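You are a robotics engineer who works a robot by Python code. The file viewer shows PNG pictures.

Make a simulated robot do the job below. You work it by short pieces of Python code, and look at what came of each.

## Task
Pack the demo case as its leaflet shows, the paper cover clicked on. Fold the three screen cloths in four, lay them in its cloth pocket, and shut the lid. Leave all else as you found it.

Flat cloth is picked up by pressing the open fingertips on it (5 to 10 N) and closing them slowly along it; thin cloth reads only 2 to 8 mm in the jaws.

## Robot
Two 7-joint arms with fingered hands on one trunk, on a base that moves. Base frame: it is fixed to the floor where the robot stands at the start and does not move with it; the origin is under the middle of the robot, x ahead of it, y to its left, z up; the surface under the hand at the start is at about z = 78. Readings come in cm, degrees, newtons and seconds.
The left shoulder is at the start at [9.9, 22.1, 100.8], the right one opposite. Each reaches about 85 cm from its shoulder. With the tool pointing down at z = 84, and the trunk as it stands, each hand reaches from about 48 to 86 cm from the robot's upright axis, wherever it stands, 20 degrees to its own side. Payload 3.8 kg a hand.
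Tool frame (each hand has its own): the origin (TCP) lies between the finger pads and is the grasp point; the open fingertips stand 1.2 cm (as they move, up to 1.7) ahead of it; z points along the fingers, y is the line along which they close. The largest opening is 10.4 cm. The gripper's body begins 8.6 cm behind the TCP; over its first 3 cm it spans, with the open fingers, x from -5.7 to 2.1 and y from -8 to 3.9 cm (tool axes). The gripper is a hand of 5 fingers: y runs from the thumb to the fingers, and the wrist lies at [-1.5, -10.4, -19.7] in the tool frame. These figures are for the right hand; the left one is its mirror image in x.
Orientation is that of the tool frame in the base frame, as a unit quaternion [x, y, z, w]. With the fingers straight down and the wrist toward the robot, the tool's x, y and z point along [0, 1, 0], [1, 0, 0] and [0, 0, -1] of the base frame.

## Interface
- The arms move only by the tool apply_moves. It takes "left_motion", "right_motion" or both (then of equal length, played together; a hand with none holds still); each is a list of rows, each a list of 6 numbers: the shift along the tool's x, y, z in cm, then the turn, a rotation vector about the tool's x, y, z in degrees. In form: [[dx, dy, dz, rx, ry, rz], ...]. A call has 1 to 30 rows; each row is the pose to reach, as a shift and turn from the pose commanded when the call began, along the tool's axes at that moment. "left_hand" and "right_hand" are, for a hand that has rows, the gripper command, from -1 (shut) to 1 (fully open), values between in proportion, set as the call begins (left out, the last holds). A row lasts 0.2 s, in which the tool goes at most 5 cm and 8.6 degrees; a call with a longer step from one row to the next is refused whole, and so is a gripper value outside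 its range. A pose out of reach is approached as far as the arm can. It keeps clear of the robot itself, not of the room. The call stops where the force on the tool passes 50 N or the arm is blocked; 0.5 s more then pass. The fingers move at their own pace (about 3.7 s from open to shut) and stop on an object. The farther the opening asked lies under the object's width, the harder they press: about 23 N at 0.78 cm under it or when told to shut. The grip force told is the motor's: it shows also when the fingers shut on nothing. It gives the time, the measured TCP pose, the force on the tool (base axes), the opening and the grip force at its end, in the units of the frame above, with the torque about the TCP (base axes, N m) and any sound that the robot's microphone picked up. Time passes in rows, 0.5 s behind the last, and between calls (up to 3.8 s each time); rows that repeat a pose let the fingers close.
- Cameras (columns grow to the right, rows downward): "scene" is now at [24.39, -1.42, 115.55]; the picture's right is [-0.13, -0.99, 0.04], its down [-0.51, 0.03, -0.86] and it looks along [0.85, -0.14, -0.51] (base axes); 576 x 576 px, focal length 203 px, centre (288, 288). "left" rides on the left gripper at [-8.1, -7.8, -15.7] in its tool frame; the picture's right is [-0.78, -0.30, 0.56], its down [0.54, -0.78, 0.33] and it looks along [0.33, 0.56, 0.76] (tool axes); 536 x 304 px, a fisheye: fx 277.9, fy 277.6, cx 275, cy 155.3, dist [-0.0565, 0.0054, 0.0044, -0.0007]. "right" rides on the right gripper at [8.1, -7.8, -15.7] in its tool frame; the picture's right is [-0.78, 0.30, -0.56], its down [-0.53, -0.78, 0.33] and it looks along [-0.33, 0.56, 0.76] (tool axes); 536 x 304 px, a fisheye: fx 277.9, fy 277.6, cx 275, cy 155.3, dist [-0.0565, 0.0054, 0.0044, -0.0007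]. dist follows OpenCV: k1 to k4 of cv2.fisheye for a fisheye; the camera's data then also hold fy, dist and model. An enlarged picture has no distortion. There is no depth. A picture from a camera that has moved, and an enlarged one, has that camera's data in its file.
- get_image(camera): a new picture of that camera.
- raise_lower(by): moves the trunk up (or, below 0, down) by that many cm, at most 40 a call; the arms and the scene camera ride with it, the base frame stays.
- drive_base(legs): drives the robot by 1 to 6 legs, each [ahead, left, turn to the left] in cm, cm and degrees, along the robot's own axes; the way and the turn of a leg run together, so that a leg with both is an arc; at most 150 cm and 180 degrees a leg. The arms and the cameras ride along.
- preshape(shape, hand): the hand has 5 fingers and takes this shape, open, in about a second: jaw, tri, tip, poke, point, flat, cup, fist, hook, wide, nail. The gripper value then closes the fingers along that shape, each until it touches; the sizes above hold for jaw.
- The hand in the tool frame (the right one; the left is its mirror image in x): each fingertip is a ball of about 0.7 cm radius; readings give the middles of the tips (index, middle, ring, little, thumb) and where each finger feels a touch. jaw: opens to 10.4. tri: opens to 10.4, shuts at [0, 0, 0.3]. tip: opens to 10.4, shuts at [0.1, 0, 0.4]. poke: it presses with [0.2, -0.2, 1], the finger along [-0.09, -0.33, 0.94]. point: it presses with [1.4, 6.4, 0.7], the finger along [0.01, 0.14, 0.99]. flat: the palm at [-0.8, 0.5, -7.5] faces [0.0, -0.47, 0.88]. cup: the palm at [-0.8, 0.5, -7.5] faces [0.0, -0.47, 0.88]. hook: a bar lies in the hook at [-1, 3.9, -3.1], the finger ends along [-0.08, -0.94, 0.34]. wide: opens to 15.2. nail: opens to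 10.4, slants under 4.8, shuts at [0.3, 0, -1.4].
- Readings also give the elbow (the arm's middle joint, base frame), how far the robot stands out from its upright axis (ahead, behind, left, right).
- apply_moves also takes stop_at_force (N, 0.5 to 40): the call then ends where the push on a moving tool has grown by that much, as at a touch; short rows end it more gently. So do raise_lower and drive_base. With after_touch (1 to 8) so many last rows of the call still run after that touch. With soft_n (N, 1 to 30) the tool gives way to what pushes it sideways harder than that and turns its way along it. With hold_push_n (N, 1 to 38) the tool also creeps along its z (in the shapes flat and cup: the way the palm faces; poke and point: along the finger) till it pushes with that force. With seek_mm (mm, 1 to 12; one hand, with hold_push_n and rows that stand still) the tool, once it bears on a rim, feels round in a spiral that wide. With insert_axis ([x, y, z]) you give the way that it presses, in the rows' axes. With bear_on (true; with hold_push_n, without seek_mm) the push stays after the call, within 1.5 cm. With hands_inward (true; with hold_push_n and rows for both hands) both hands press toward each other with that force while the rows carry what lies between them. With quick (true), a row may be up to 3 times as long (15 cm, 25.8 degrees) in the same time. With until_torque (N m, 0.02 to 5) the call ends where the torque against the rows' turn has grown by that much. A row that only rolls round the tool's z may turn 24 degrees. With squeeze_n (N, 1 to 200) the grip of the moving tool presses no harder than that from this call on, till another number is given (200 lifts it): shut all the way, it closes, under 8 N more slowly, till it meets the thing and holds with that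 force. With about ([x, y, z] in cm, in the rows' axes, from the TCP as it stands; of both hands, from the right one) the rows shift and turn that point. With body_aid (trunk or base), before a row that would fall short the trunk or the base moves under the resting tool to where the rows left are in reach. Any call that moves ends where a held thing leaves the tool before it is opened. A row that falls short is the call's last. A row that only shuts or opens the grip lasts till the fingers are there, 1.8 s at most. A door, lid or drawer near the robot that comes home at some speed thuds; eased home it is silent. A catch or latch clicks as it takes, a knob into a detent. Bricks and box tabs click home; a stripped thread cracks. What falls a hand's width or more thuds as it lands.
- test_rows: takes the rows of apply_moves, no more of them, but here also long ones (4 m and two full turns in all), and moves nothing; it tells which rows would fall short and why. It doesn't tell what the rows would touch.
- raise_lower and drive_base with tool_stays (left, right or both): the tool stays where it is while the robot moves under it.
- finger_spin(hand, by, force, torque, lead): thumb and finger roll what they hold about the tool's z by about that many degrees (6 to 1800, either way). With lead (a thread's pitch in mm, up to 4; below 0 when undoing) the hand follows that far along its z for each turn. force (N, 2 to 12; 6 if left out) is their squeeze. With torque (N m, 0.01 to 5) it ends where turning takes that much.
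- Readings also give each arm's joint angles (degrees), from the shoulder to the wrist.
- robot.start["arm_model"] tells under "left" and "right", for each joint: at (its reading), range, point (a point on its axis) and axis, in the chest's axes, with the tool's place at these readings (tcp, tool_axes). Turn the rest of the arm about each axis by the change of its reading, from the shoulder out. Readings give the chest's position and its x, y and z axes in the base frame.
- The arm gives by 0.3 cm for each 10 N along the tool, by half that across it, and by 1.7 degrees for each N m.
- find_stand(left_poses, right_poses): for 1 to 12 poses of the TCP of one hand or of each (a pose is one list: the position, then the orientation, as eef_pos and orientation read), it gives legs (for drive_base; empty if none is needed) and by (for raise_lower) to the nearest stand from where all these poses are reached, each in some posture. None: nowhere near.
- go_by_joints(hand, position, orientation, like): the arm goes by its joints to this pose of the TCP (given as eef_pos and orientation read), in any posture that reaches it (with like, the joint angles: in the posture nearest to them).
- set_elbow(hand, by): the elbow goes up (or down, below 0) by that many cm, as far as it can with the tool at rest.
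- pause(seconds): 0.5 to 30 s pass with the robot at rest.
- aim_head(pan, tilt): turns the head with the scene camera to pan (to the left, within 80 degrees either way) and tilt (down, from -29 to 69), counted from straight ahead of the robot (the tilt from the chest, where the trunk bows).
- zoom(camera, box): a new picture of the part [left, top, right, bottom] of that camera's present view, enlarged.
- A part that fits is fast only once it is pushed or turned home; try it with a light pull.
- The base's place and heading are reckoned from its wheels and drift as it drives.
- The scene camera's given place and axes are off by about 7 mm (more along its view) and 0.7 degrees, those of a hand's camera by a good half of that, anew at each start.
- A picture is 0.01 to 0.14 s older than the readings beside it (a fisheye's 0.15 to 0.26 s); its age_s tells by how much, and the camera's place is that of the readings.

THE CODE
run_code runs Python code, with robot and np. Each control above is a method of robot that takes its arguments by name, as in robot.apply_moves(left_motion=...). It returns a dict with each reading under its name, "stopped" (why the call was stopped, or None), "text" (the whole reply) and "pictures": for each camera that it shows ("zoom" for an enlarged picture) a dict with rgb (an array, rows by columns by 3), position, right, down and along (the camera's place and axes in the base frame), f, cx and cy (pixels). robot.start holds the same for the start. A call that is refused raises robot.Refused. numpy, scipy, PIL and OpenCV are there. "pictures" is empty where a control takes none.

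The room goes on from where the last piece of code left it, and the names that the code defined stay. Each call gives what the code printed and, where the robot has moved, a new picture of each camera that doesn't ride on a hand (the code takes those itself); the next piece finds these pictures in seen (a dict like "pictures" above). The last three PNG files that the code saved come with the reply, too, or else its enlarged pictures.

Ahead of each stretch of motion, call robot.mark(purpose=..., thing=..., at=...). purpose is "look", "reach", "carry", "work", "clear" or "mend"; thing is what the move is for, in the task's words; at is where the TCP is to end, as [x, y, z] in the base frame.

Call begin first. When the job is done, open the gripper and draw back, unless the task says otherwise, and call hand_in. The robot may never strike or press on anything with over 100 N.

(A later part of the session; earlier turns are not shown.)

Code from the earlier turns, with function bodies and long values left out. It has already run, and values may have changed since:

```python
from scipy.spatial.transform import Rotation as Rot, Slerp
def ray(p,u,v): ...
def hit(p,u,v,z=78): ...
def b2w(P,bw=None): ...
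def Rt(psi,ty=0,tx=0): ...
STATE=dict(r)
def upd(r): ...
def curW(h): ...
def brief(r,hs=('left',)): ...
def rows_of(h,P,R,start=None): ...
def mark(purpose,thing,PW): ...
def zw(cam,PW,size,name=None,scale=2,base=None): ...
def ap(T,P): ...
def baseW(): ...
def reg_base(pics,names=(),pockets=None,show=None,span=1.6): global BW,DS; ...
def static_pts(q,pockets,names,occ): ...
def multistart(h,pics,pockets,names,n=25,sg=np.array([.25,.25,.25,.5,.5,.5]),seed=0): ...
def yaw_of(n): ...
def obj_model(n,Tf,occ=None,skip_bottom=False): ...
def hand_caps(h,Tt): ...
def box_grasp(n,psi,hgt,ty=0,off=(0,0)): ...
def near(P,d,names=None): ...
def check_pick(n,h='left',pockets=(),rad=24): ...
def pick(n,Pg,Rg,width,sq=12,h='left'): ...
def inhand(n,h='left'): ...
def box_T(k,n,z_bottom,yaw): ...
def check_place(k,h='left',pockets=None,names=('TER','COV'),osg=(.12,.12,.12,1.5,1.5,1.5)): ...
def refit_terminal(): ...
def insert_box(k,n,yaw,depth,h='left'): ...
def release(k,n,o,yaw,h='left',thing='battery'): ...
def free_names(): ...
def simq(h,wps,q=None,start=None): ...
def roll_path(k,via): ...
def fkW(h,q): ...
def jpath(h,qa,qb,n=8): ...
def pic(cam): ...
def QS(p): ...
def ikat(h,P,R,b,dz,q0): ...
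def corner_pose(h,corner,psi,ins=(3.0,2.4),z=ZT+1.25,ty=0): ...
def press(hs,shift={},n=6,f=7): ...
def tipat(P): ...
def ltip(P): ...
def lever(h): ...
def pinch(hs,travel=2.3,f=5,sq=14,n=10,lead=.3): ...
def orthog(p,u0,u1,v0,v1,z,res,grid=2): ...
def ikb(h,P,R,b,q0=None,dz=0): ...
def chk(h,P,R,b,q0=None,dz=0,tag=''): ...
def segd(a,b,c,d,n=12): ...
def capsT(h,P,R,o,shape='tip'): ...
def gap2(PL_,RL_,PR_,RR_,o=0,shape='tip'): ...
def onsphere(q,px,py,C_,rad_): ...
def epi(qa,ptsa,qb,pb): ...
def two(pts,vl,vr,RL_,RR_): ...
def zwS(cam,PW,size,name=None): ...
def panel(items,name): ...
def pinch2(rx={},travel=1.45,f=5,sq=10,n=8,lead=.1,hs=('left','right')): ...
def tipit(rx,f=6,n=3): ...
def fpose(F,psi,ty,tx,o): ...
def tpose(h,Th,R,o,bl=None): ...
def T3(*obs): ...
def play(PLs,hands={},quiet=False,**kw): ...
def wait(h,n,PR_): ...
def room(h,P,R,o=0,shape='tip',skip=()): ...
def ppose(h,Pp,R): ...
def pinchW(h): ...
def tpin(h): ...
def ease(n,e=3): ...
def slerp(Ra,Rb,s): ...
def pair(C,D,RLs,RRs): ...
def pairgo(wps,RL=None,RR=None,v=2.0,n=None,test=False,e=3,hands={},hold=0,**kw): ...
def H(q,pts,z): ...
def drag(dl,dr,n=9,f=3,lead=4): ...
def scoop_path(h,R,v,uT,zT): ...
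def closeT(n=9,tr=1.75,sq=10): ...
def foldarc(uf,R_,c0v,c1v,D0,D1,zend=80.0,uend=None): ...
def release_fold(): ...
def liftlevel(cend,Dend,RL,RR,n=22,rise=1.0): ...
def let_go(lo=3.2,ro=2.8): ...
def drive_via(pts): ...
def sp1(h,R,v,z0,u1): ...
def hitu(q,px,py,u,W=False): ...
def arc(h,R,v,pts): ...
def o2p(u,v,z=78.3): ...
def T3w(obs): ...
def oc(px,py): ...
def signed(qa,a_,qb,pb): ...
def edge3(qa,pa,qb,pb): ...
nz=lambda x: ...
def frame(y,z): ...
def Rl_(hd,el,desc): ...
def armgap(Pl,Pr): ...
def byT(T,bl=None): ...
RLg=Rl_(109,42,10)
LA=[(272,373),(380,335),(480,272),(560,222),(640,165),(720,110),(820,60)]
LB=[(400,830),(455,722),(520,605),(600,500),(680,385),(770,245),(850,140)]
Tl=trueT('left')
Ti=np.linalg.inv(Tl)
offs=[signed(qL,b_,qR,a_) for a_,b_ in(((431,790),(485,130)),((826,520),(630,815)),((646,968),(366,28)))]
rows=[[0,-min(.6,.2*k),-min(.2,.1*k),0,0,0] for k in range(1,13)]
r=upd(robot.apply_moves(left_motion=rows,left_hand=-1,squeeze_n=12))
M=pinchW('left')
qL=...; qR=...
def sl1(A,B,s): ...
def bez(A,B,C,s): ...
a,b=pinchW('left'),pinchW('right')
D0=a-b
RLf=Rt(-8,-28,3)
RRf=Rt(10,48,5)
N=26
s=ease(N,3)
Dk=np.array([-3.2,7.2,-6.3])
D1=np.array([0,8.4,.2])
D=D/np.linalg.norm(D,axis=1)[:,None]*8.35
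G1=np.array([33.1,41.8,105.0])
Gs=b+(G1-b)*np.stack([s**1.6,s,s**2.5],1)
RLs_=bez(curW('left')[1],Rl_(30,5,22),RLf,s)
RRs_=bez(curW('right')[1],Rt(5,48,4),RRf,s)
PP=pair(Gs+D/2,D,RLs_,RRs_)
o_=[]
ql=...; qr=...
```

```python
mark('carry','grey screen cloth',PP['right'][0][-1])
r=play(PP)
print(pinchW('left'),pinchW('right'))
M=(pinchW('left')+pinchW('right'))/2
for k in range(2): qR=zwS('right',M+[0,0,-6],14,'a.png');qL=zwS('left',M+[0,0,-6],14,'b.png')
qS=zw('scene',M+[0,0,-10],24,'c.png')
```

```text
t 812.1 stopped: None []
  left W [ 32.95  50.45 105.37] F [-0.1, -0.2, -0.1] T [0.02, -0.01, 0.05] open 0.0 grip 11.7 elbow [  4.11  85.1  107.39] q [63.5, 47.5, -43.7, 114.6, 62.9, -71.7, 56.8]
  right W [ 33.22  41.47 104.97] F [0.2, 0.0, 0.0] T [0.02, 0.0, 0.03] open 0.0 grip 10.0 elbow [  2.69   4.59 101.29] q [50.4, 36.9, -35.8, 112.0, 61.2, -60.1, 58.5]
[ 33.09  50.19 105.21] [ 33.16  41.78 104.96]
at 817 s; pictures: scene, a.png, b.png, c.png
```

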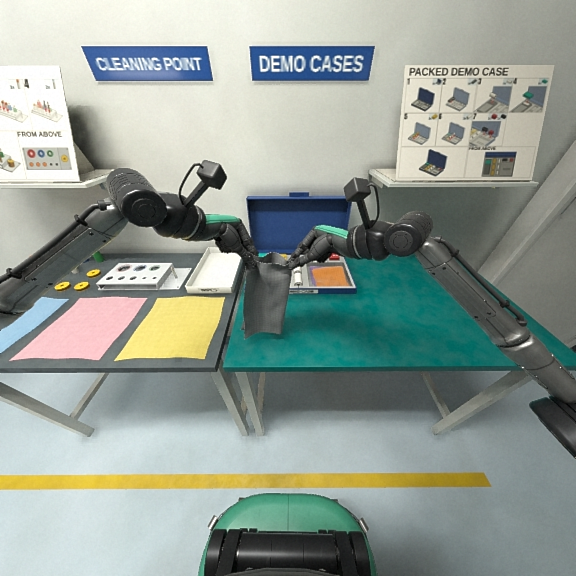

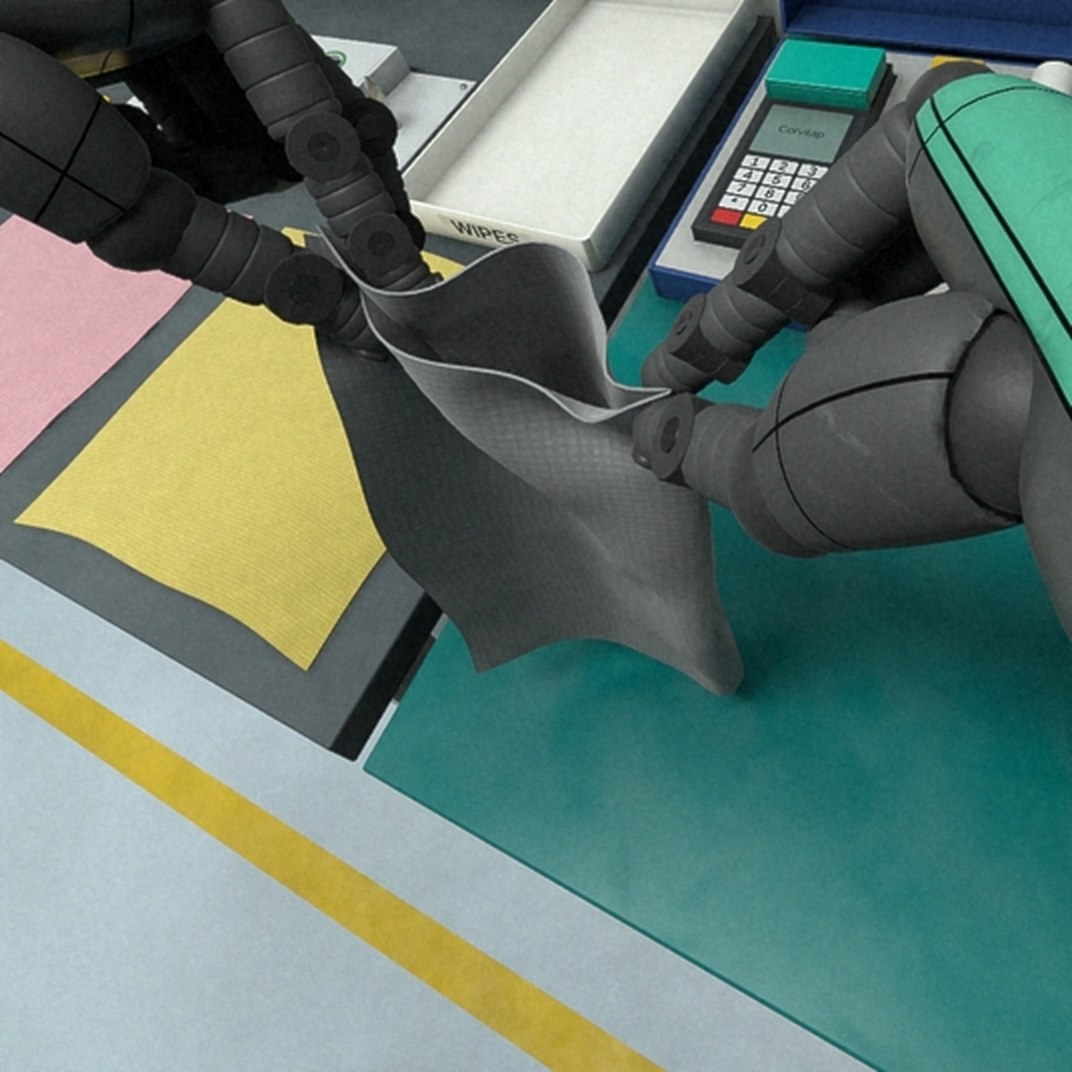

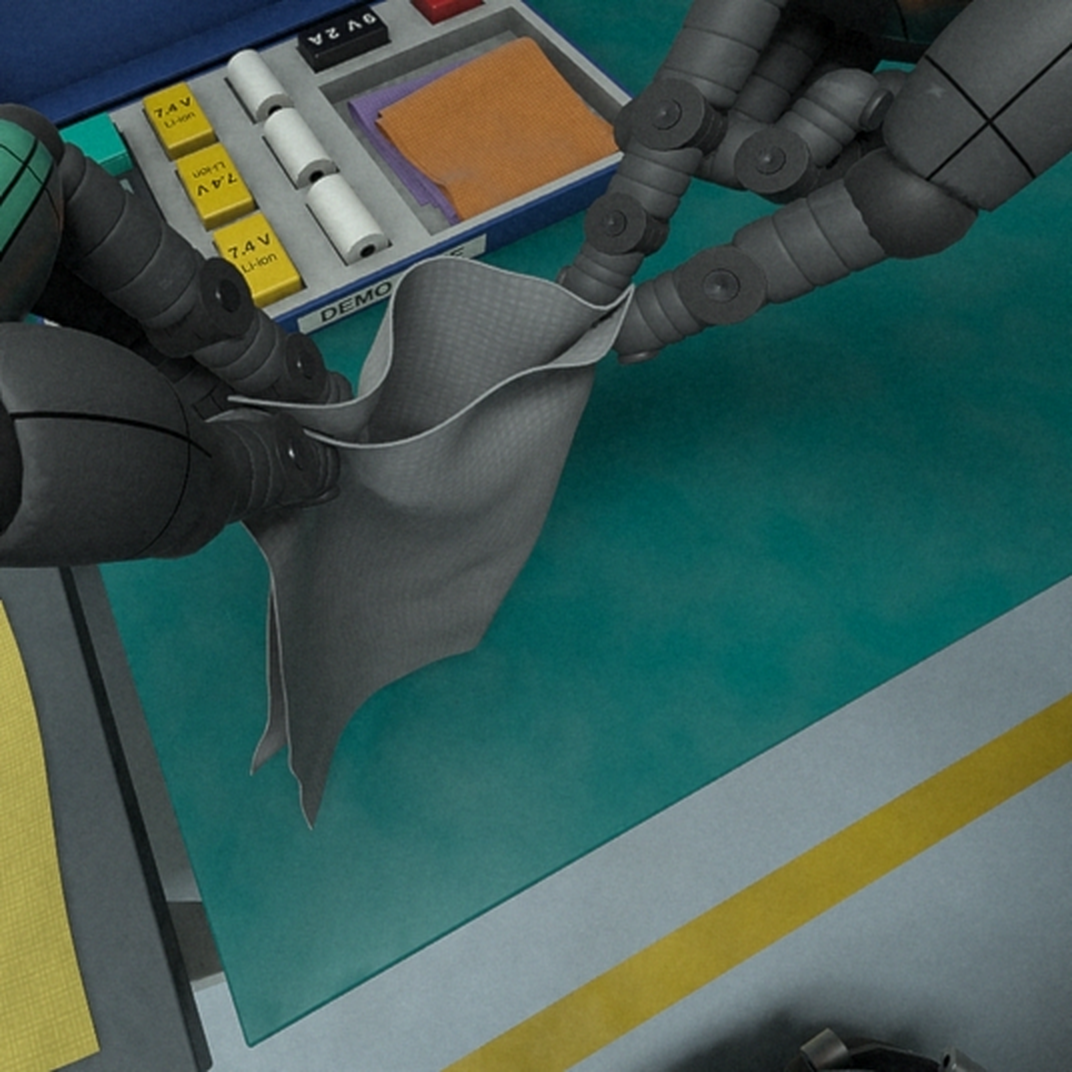

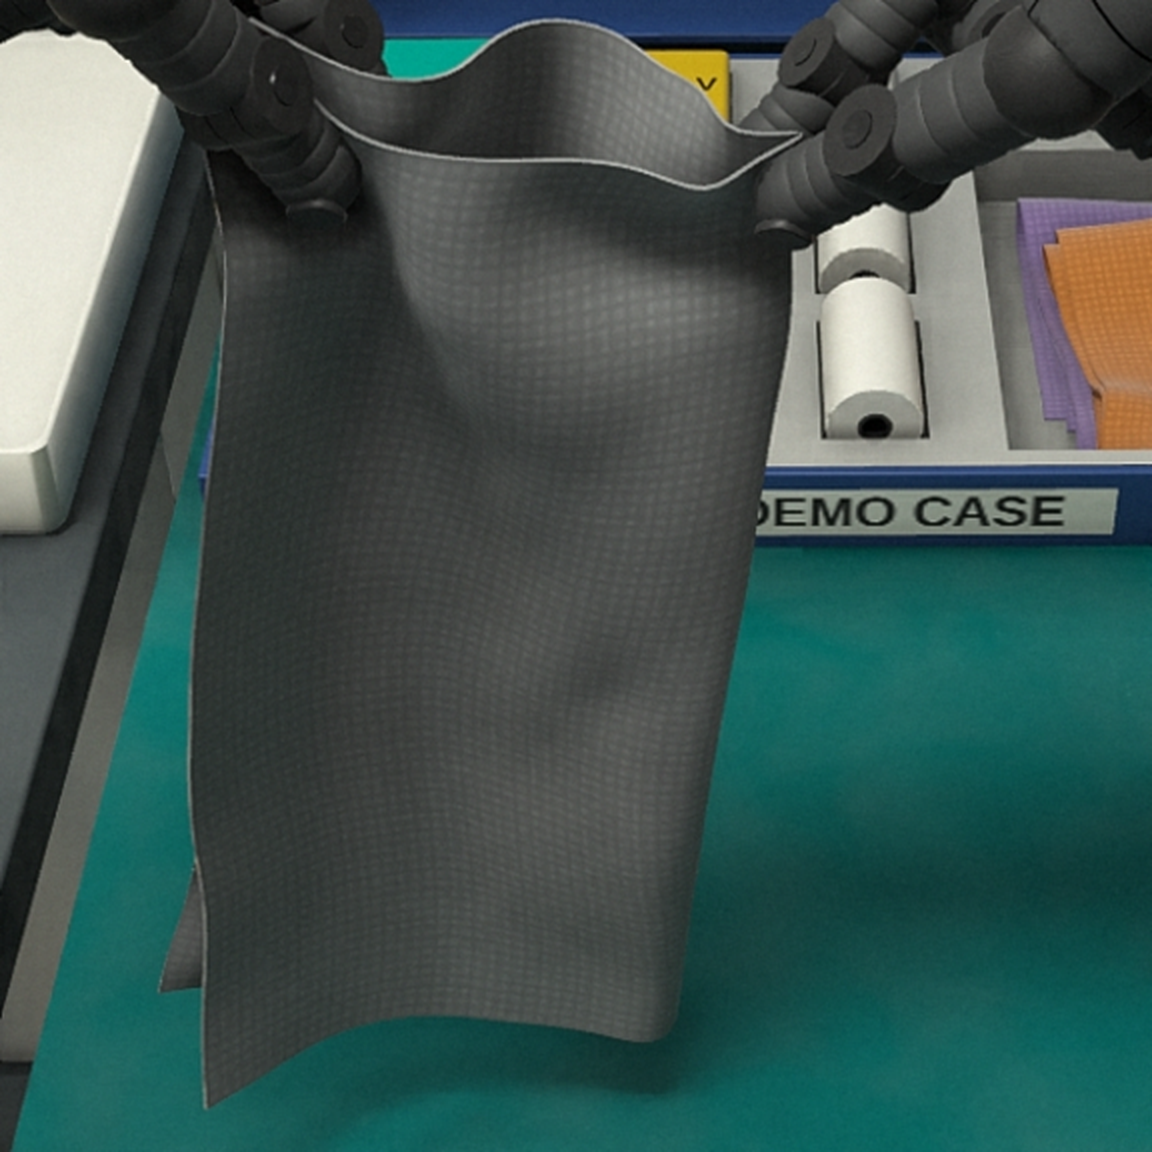

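```python
Ab=T3((qS,160,991),(qL,251,774));Bb=T3((qS,206,1108),(qL,311,828),(qR,477,672));Cb=T3((qS,668,1036),(qL,476,648),(qR,735,690))
T3((qS,802,133),(qL,633,286),(qR,668,391))
epi.off=0
TA=[(229,399),(300,404),(350,402),(385,365),(393,300),(430,260),(500,268),(560,285),(600,308),(633,286)]
TB=[(305,432),(350,446),(410,440),(470,410),(520,373),(580,366),(612,345),(633,286)]
for nm,L_,pts in(('A',TA,[(318,231),(350,272),(400,293),(450,275),(520,243),(570,252),(600,320),(615,383),(668,391)]),('B',TB,[(362,295),(385,345),(440,364),(510,376),(560,402),(600,421),(668,391)])):
    X=np.array([b2w(epi(qL,L_,qR,pb)[1]) for pb in pts]);print(nm,X.round(1).tolist(),np.linalg.norm(np.diff(X,axis=0),axis=1).sum())
```

```text
[30.69 55.84 84.55] [0.05 0.05]
[28.36 54.54 83.28] [0.07 0.19 0.16]
[32.08 44.54 80.6 ] [0.25 0.54 0.34]
[ 32.47  41.56 106.2 ] [0.17 0.17 0.03]
A [[30.8, 46.2, 111.5], [32.4, 49.5, 107.4], [32.6, 48.5, 106.8], [35.1, 50.4, 103.8], [34.1, 45.6, 107.7], [35.2, 45.5, 106.2], [33.4, 43.6, 106.5], [32.3, 42.7, 106.2], [33.1, 42.1, 104.9]] 24.78481413962797
B [[32.5, 49.9, 106.3], [30.7, 46.5, 108.2], [31.2, 46.2, 106.9], [30.9, 43.6, 108.2], [32.5, 45.1, 103.8], [34.3, 46.4, 99.2], [39.3, 48.2, 92.2]] 27.548312796459456
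at 817 s; pictures: none, as the robot has not moved
```

```python
mark('carry','grey screen cloth',[50.3,23.8,105])
r=drive_via([(-13,29),(-2.6,24.1)])
q=zw('scene',[63,38,81],36,'a.png')
reg_base([q],names=['B1','B2','B3','rC','rB'],pockets=[],span=0,show='b.png')
print(pinchW('left'),pinchW('right'))
```

```text
drove None 820.1 [-2.67 24.46  0.31]
s [-0.07 -0.4  -0.02 -0.01  0.05  0.34] +- [0.07 0.07 0.05 0.06 0.04 0.05]
[('B1', 38, 38, 0.017), ('B2', 38, 38, 0.052), ('B3', 37, 37, 0.021), ('rC', 18, 24, 0.039), ('rB', 11, 24, 0.07)]
BW [-0.38  0.37 16.16] base [-2.74 23.96  0.64]
[ 50.3   32.22 105.12] [ 50.57  23.92 104.92]
at 821 s; pictures: scene, a.png, b.png
```

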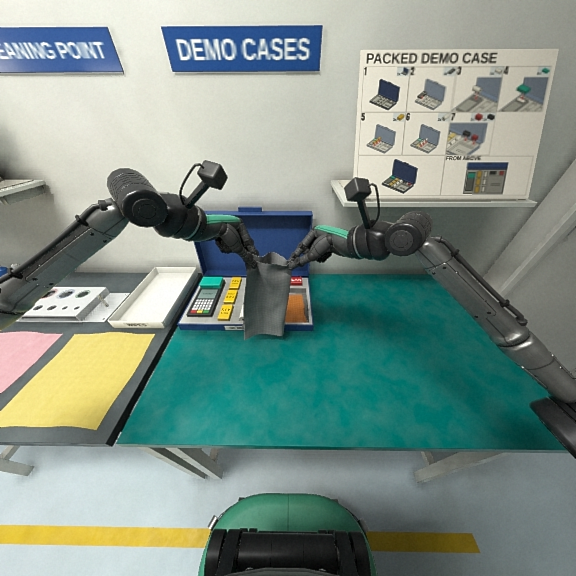

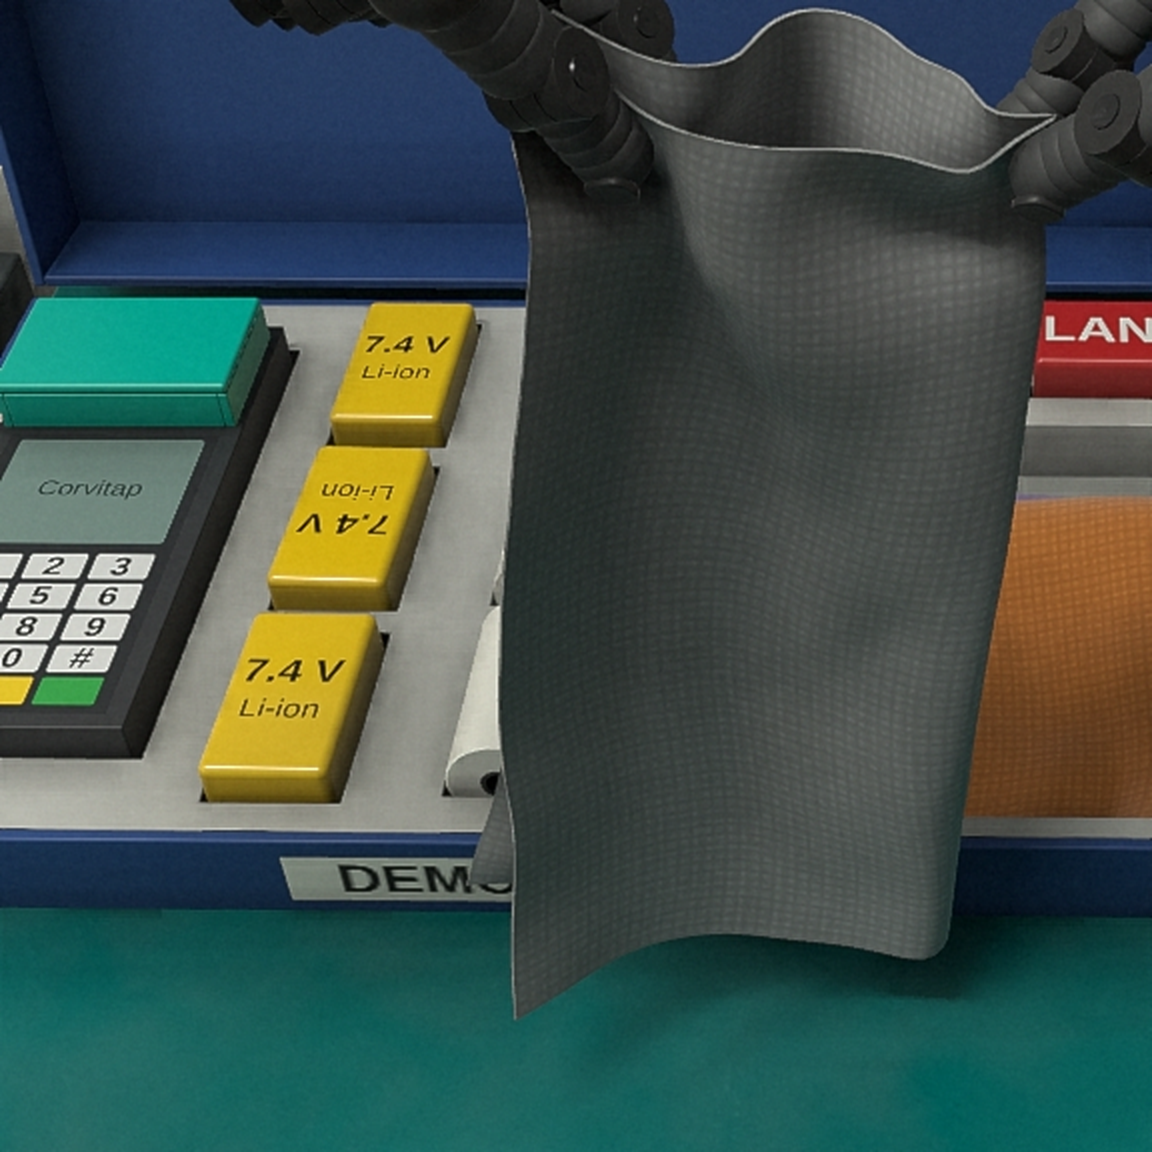

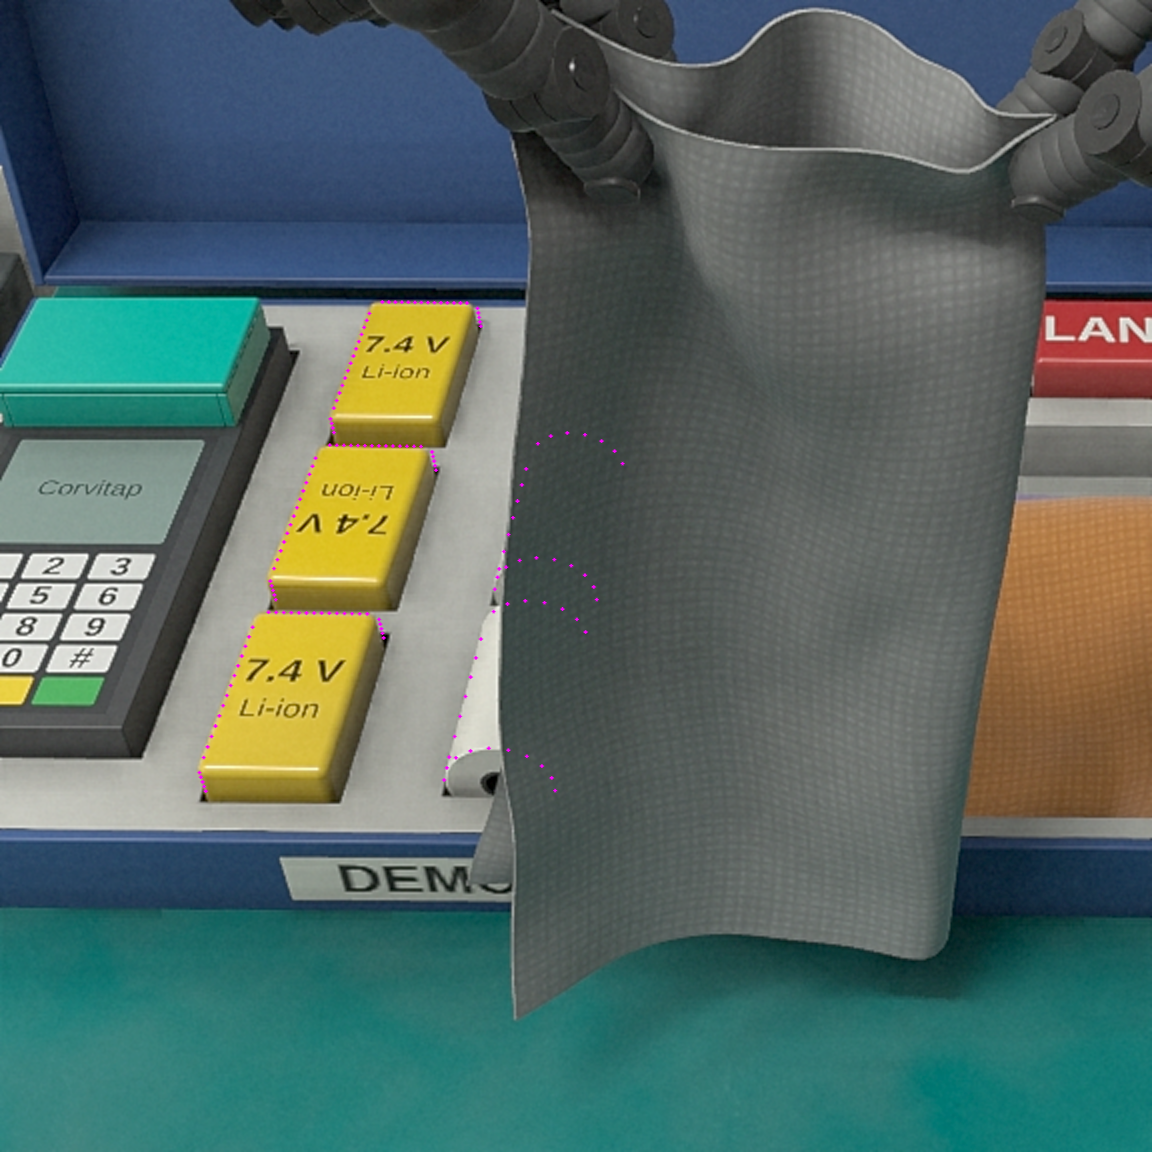

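```python
RL1=Rt(-6,-27,4);RR1=Rt(10,46,6)
wp=[([51.6,25.3,104.3],[0,8.7,-1.3])]
PP=pairgo(wp,RL1,RR1,v=.7,test=True)
mark('carry','grey screen cloth',PP['right'][0][-1])
r=pairgo(wp,RL1,RR1,v=.7,e=2,hold=2)
M=(pinchW('left')+pinchW('right'))/2
for k in range(2): qR=zwS('right',M+[0,0,-10],14,'a.png');qL=zwS('left',M+[0,0,-10],14,'b.png')
qS=zw('scene',M+[0,0,-10],28,'c.png')
```

```text
7 rows; span 8.34 8.8 gap 5.2 room [(20.3, 6, [63.5, 12.0, 112.6]), (8.0, 2, [63.5, 12.0, 112.6])]
every row is in reach
left 
t 823.3 stopped: None [('left_mean force', [-0.05, -0.22, 0.25]), ('right_mean force', [0.11, 0.29, 0.03])]
  left W [ 51.33  29.93 103.9 ] F [-0.1, -0.2, 0.2] T [0.01, 0.02, 0.05] open 0.0 grip 12.5 elbow [ 21.79  64.51 106.5 ] q [64.0, 42.5, -47.0, 112.3, 56.5, -71.2, 59.5]
  right W [ 51.53  20.67 105.06] F [0.1, 0.4, 0.0] T [-0.02, -0.01, 0.0] open 0.0 grip 10.4 elbow [ 20.09 -15.48 101.81] q [49.7, 40.1, -33.6, 111.8, 62.9, -59.9, 56.2]
pinches [ 51.48  29.67 103.74] [ 51.47  20.99 105.04]
at 823 s; pictures: scene, a.png, b.png, c.png
```

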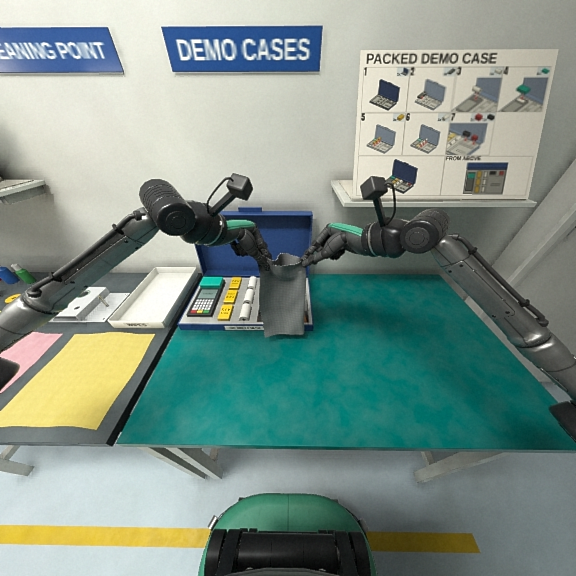

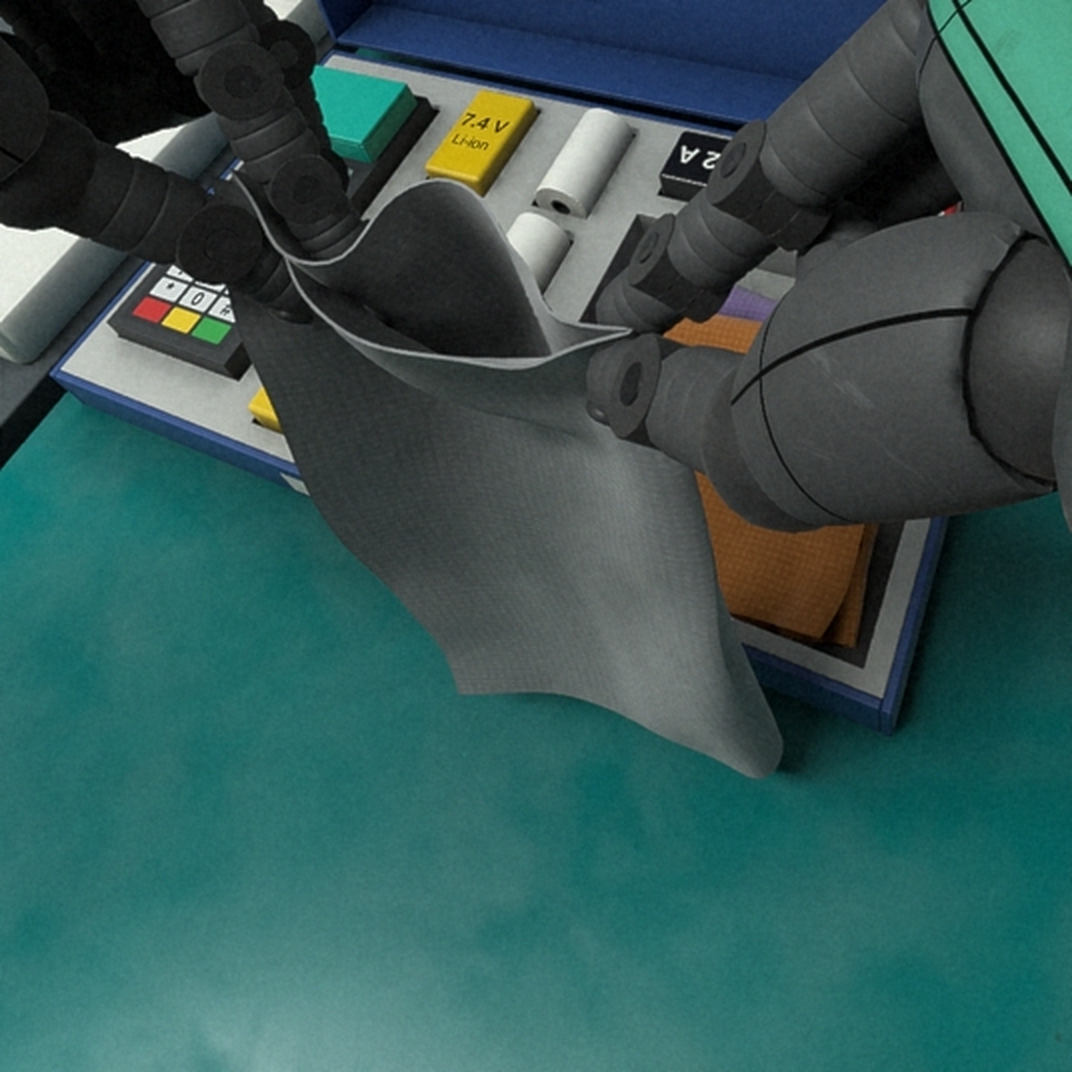

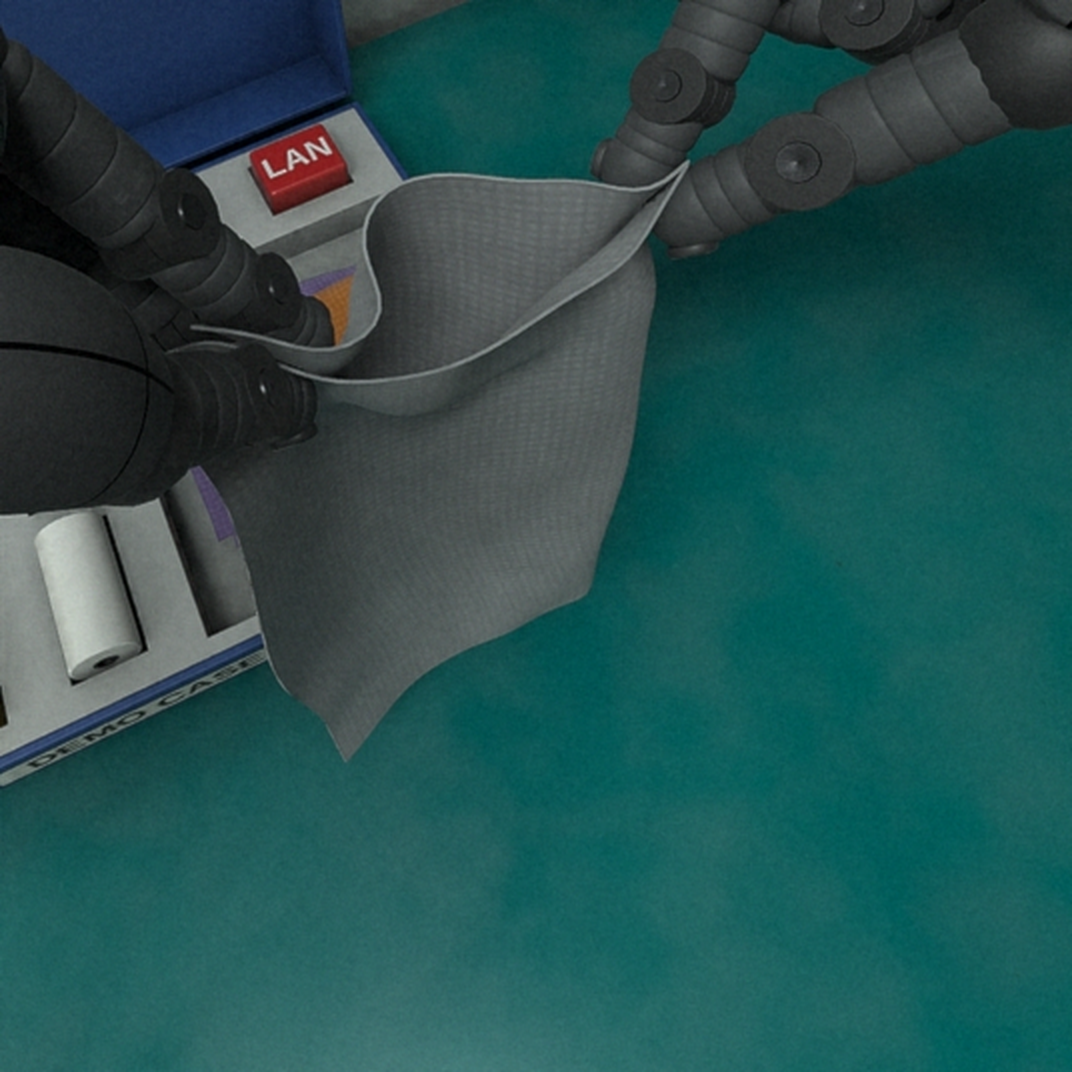

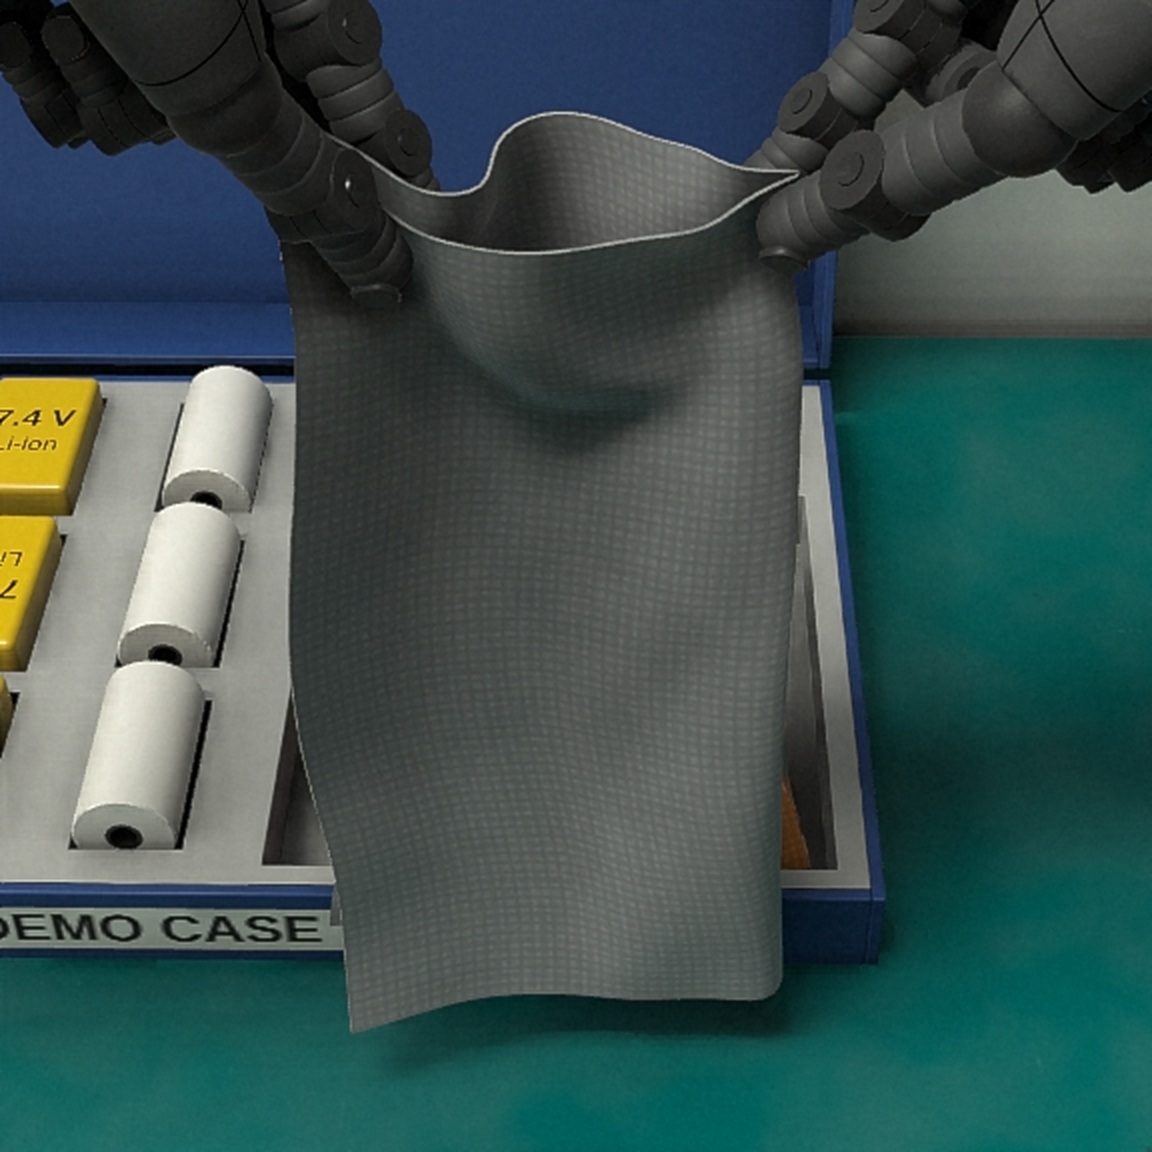

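```python
Q=QS(qS)
Bb=T3w([(Q,353,1033,1),(qL,346,762,0),(qR,459,694,0)]);Cb=T3w([(Q,775,994,1),(qL,588,594,0),(qR,772,773,0)])
print([hit(Q,332/2,924/2,z).round(1) for z in(81,82,83)])
RL2=Rt(-7,-25,6);RR2=Rt(10,46,9)
wp=[([57.5,25.3,102.4],[0,8.7,-1.2],2.0),([62,25.3,99.6],[0,8.7,-1.1],2.0),([65.2,25.3,97.1],[0,8.7,-1.0])]
PP=pairgo(wp,RL2,RR2,v=1.0,test=True)
```

```text
[47.4  31.42 81.6 ] [np.float64(0.15), np.float64(0.19), np.float64(0.19)]
[49.25 20.31 81.06] [np.float64(0.17), np.float64(0.4), np.float64(0.34)]
[array([51.5, 32.6, 81. ]), array([50.8, 32.4, 82. ]), array([50. , 32.3, 83. ])]
18 rows; span 8.76 8.78 gap 5.7 room [(8.6, 13, [78.2, 34.6, 98.5]), (3.0, 0, [63.5, 10.0, 112.6])]
every row is in reach
left
at 823 s; pictures: scene
```

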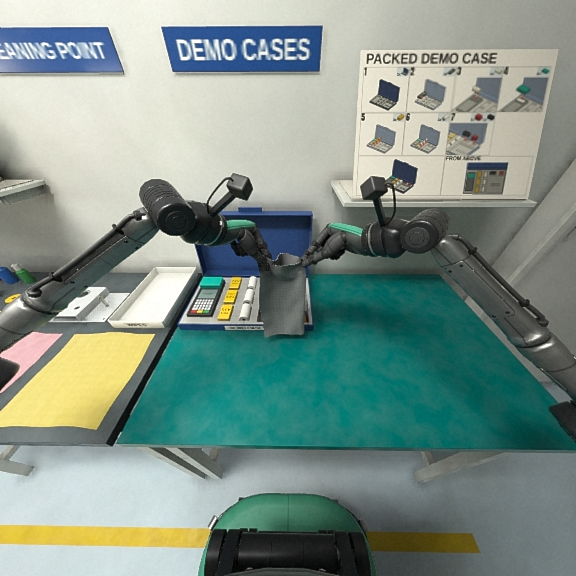

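```python
wp=[([53.6,25.6,102.0],[0,8.7,-1.25],1.5),([58,25.8,101.4],[0,8.7,-1.2],2.0),([62,25.8,99.2],[0,8.7,-1.15],2.0),([65.2,25.8,96.7],[0,8.7,-1.1])]
PP=pairgo(wp,RL2,RR2,v=1.0,test=True)
mark('carry','grey screen cloth',PP['right'][0][-1])
r=pairgo(wp,RL2,RR2,v=1.0,hold=1)
for k in range(2): qR=zwS('right',[59,26.5,84],12,'a.png');qL=zwS('left',[59,26.5,84],12,'b.png')
qS=zw('scene',[59,26.5,86],22,'c.png')
```

```text
19 rows; span 8.77 8.79 gap 5.7 room [(8.5, 13, [78.1, 35.2, 98.0]), (3.3, 0, [63.5, 9.5, 112.6])]
every row is in reach
left 
t 827.6 stopped: None []
  left W [65.06 30.53 96.42] F [0.0, -0.3, 0.6] T [0.06, 0.05, 0.05] open 0.0 grip 12.1 elbow [ 26.    57.47 105.7 ] q [67.5, 26.7, -51.3, 75.9, 54.0, -56.8, 39.3]
  right W [65.26 21.1  97.33] F [0.2, 0.3, -0.3] T [0.02, -0.01, 0.02] open 0.0 grip 10.3 elbow [ 24.95  -7.92 101.73] q [57.6, 23.8, -38.6, 74.3, 64.6, -47.8, 33.3]
pinches [65.23 30.3  96.25] [65.23 21.42 97.3 ]
at 828 s; pictures: scene, a.png, b.png, c.png
```

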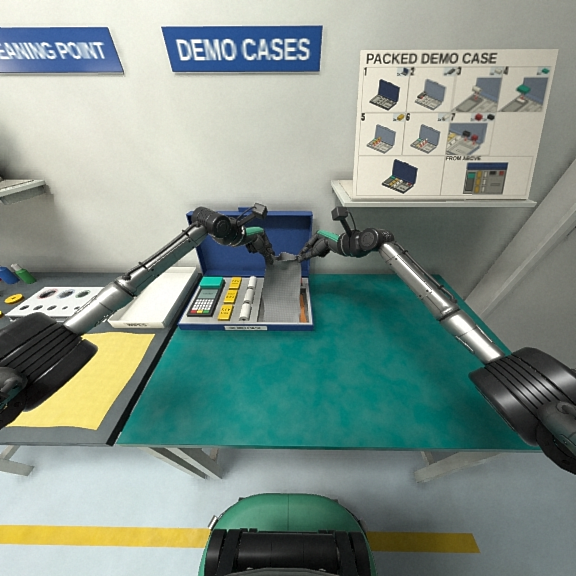

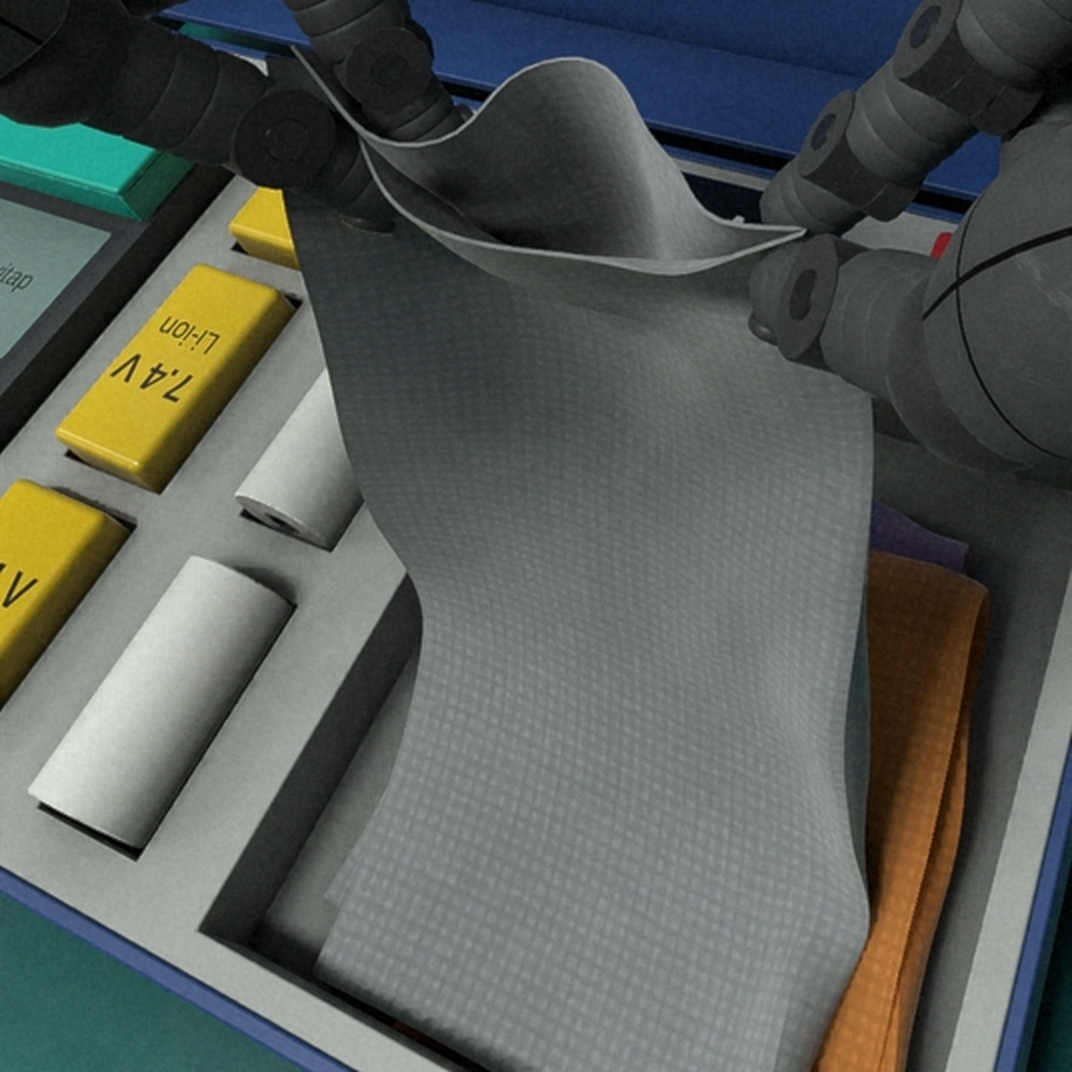

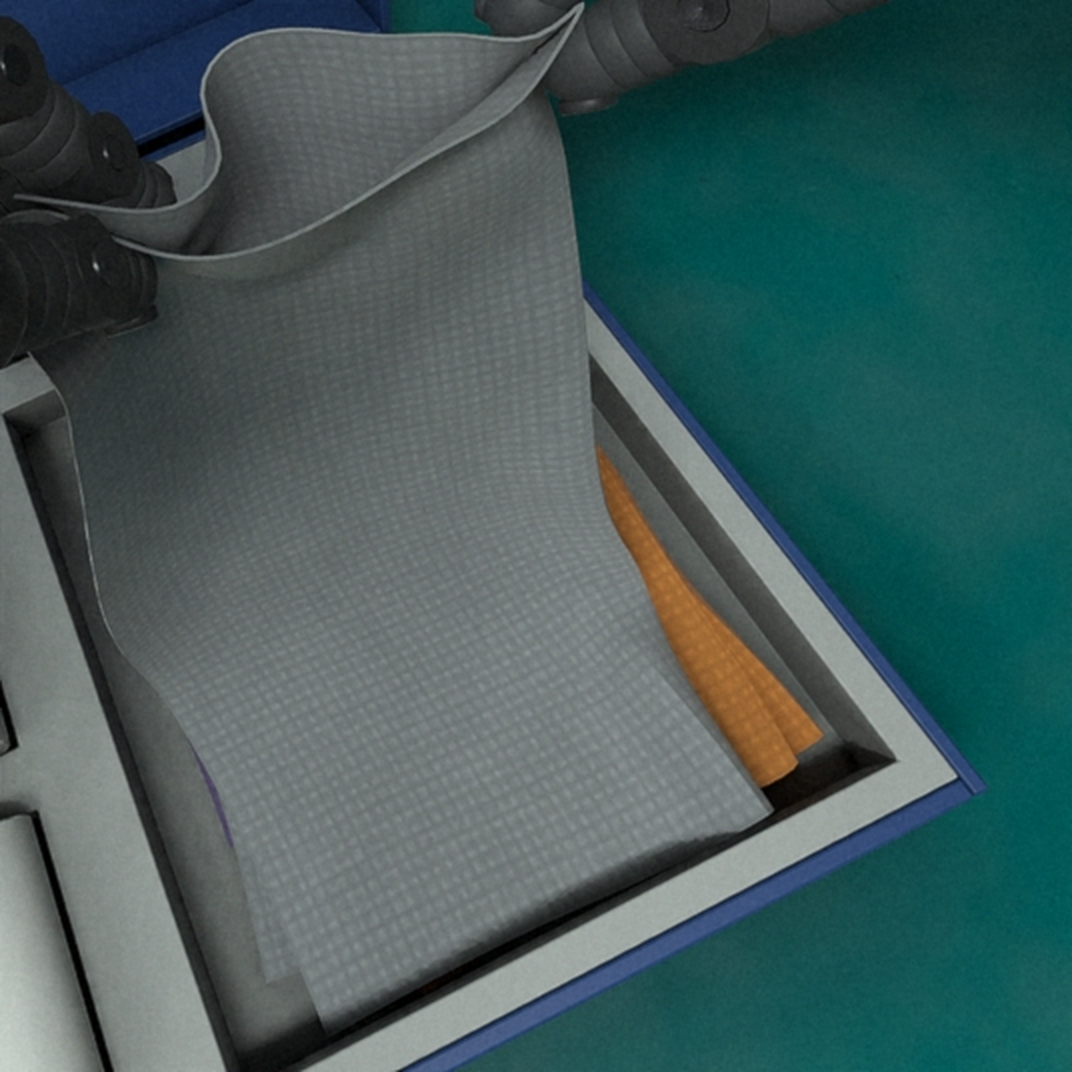

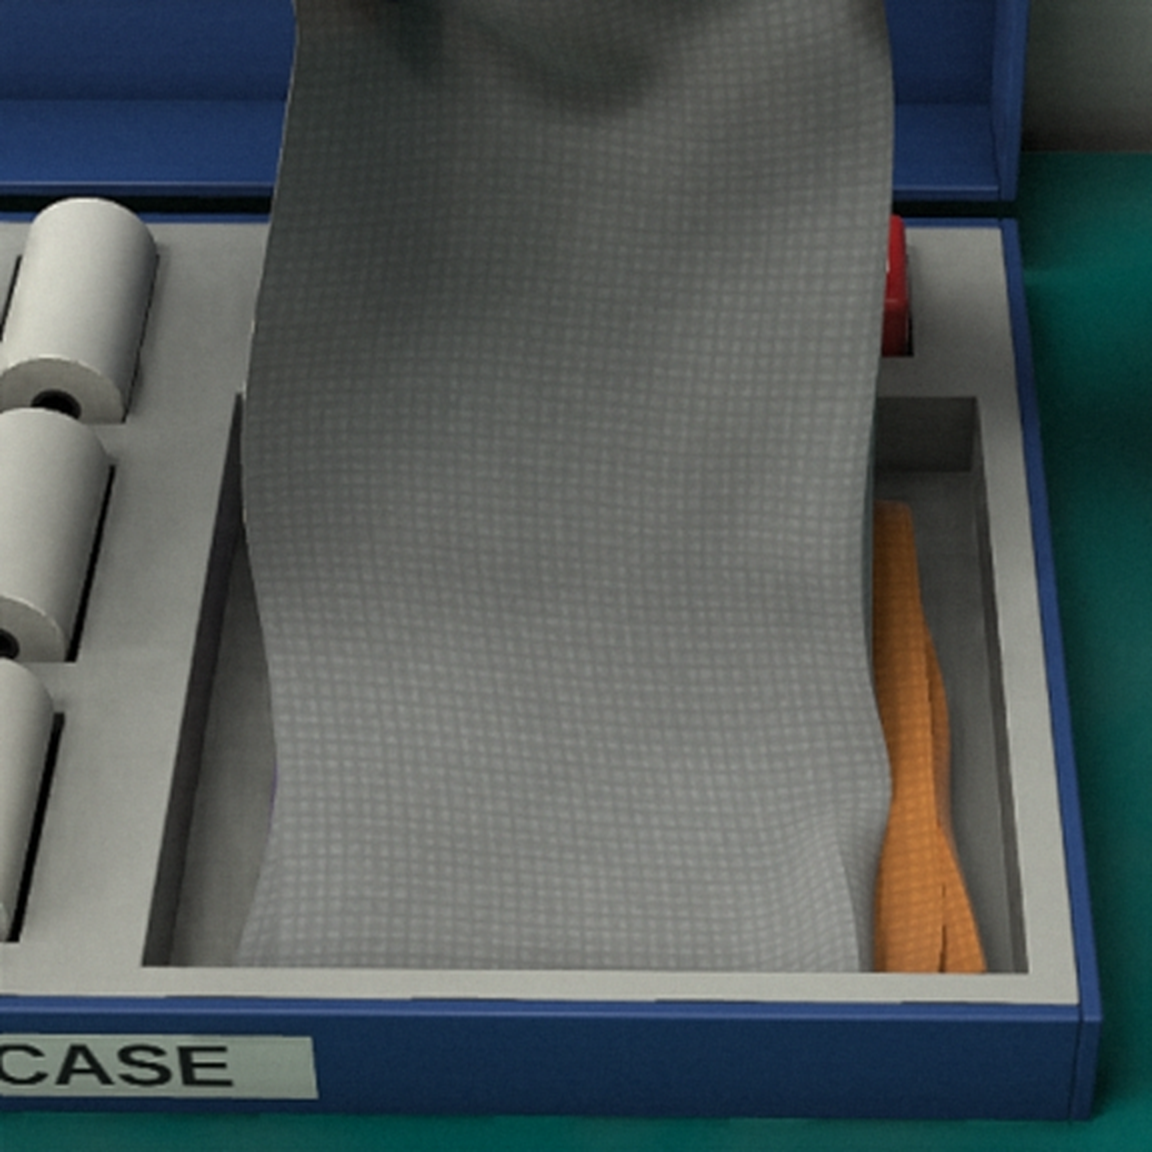

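```python
T3((qR,317,968),(qL,326,1030));T3((qR,325,895),(qL,268,981))
for z in(79.8,80.5): print(b2w(hit(qL,774/2,812/2,z)).round(2))
print('pocket corner check');T3((qR,201,931),(qL,240,1080))
H(qS,[(142,966),(1028,973)],80.9)
epi.off=0
Lo=[(326,1030),(300,930),(262,860),(215,765),(160,690),(110,630),(88,560),(70,420)]
for pb in[(345,890),(385,790),(410,700),(422,620),(400,550),(360,490),(335,410)]:
    e=epi(qL,Lo,qR,pb);print(pb,round(e[0],2),b2w(e[1]).round(1))
```

```text
[53.71 32.49 78.96] [0.24 0.24]
[54.92 33.39 78.62] [0.22 0.22]
[53.45 20.88 79.8 ]
[53.49 21.08 80.5 ]
pocket corner check
[53.56 34.52 80.82] [0.07 0.07]
(142, 966) [53.68 34.87 80.9 ]
(1028, 973) [53.87 18.48 80.9 ]
(345, 890) 0.03 [55.4 32.2 80.2]
(385, 790) 0.03 [57.4 32.4 80.3]
(410, 700) 0.01 [59.2 32.7 81. ]
(422, 620) 0.04 [60.7 33.1 81.6]
(400, 550) 0.01 [61.6 33.4 83.7]
(360, 490) 0.01 [61.9 33.3 86.7]
(335, 410) 0.0 [62.5 32.9 89.7]
at 828 s; pictures: none, as the robot has not moved
```

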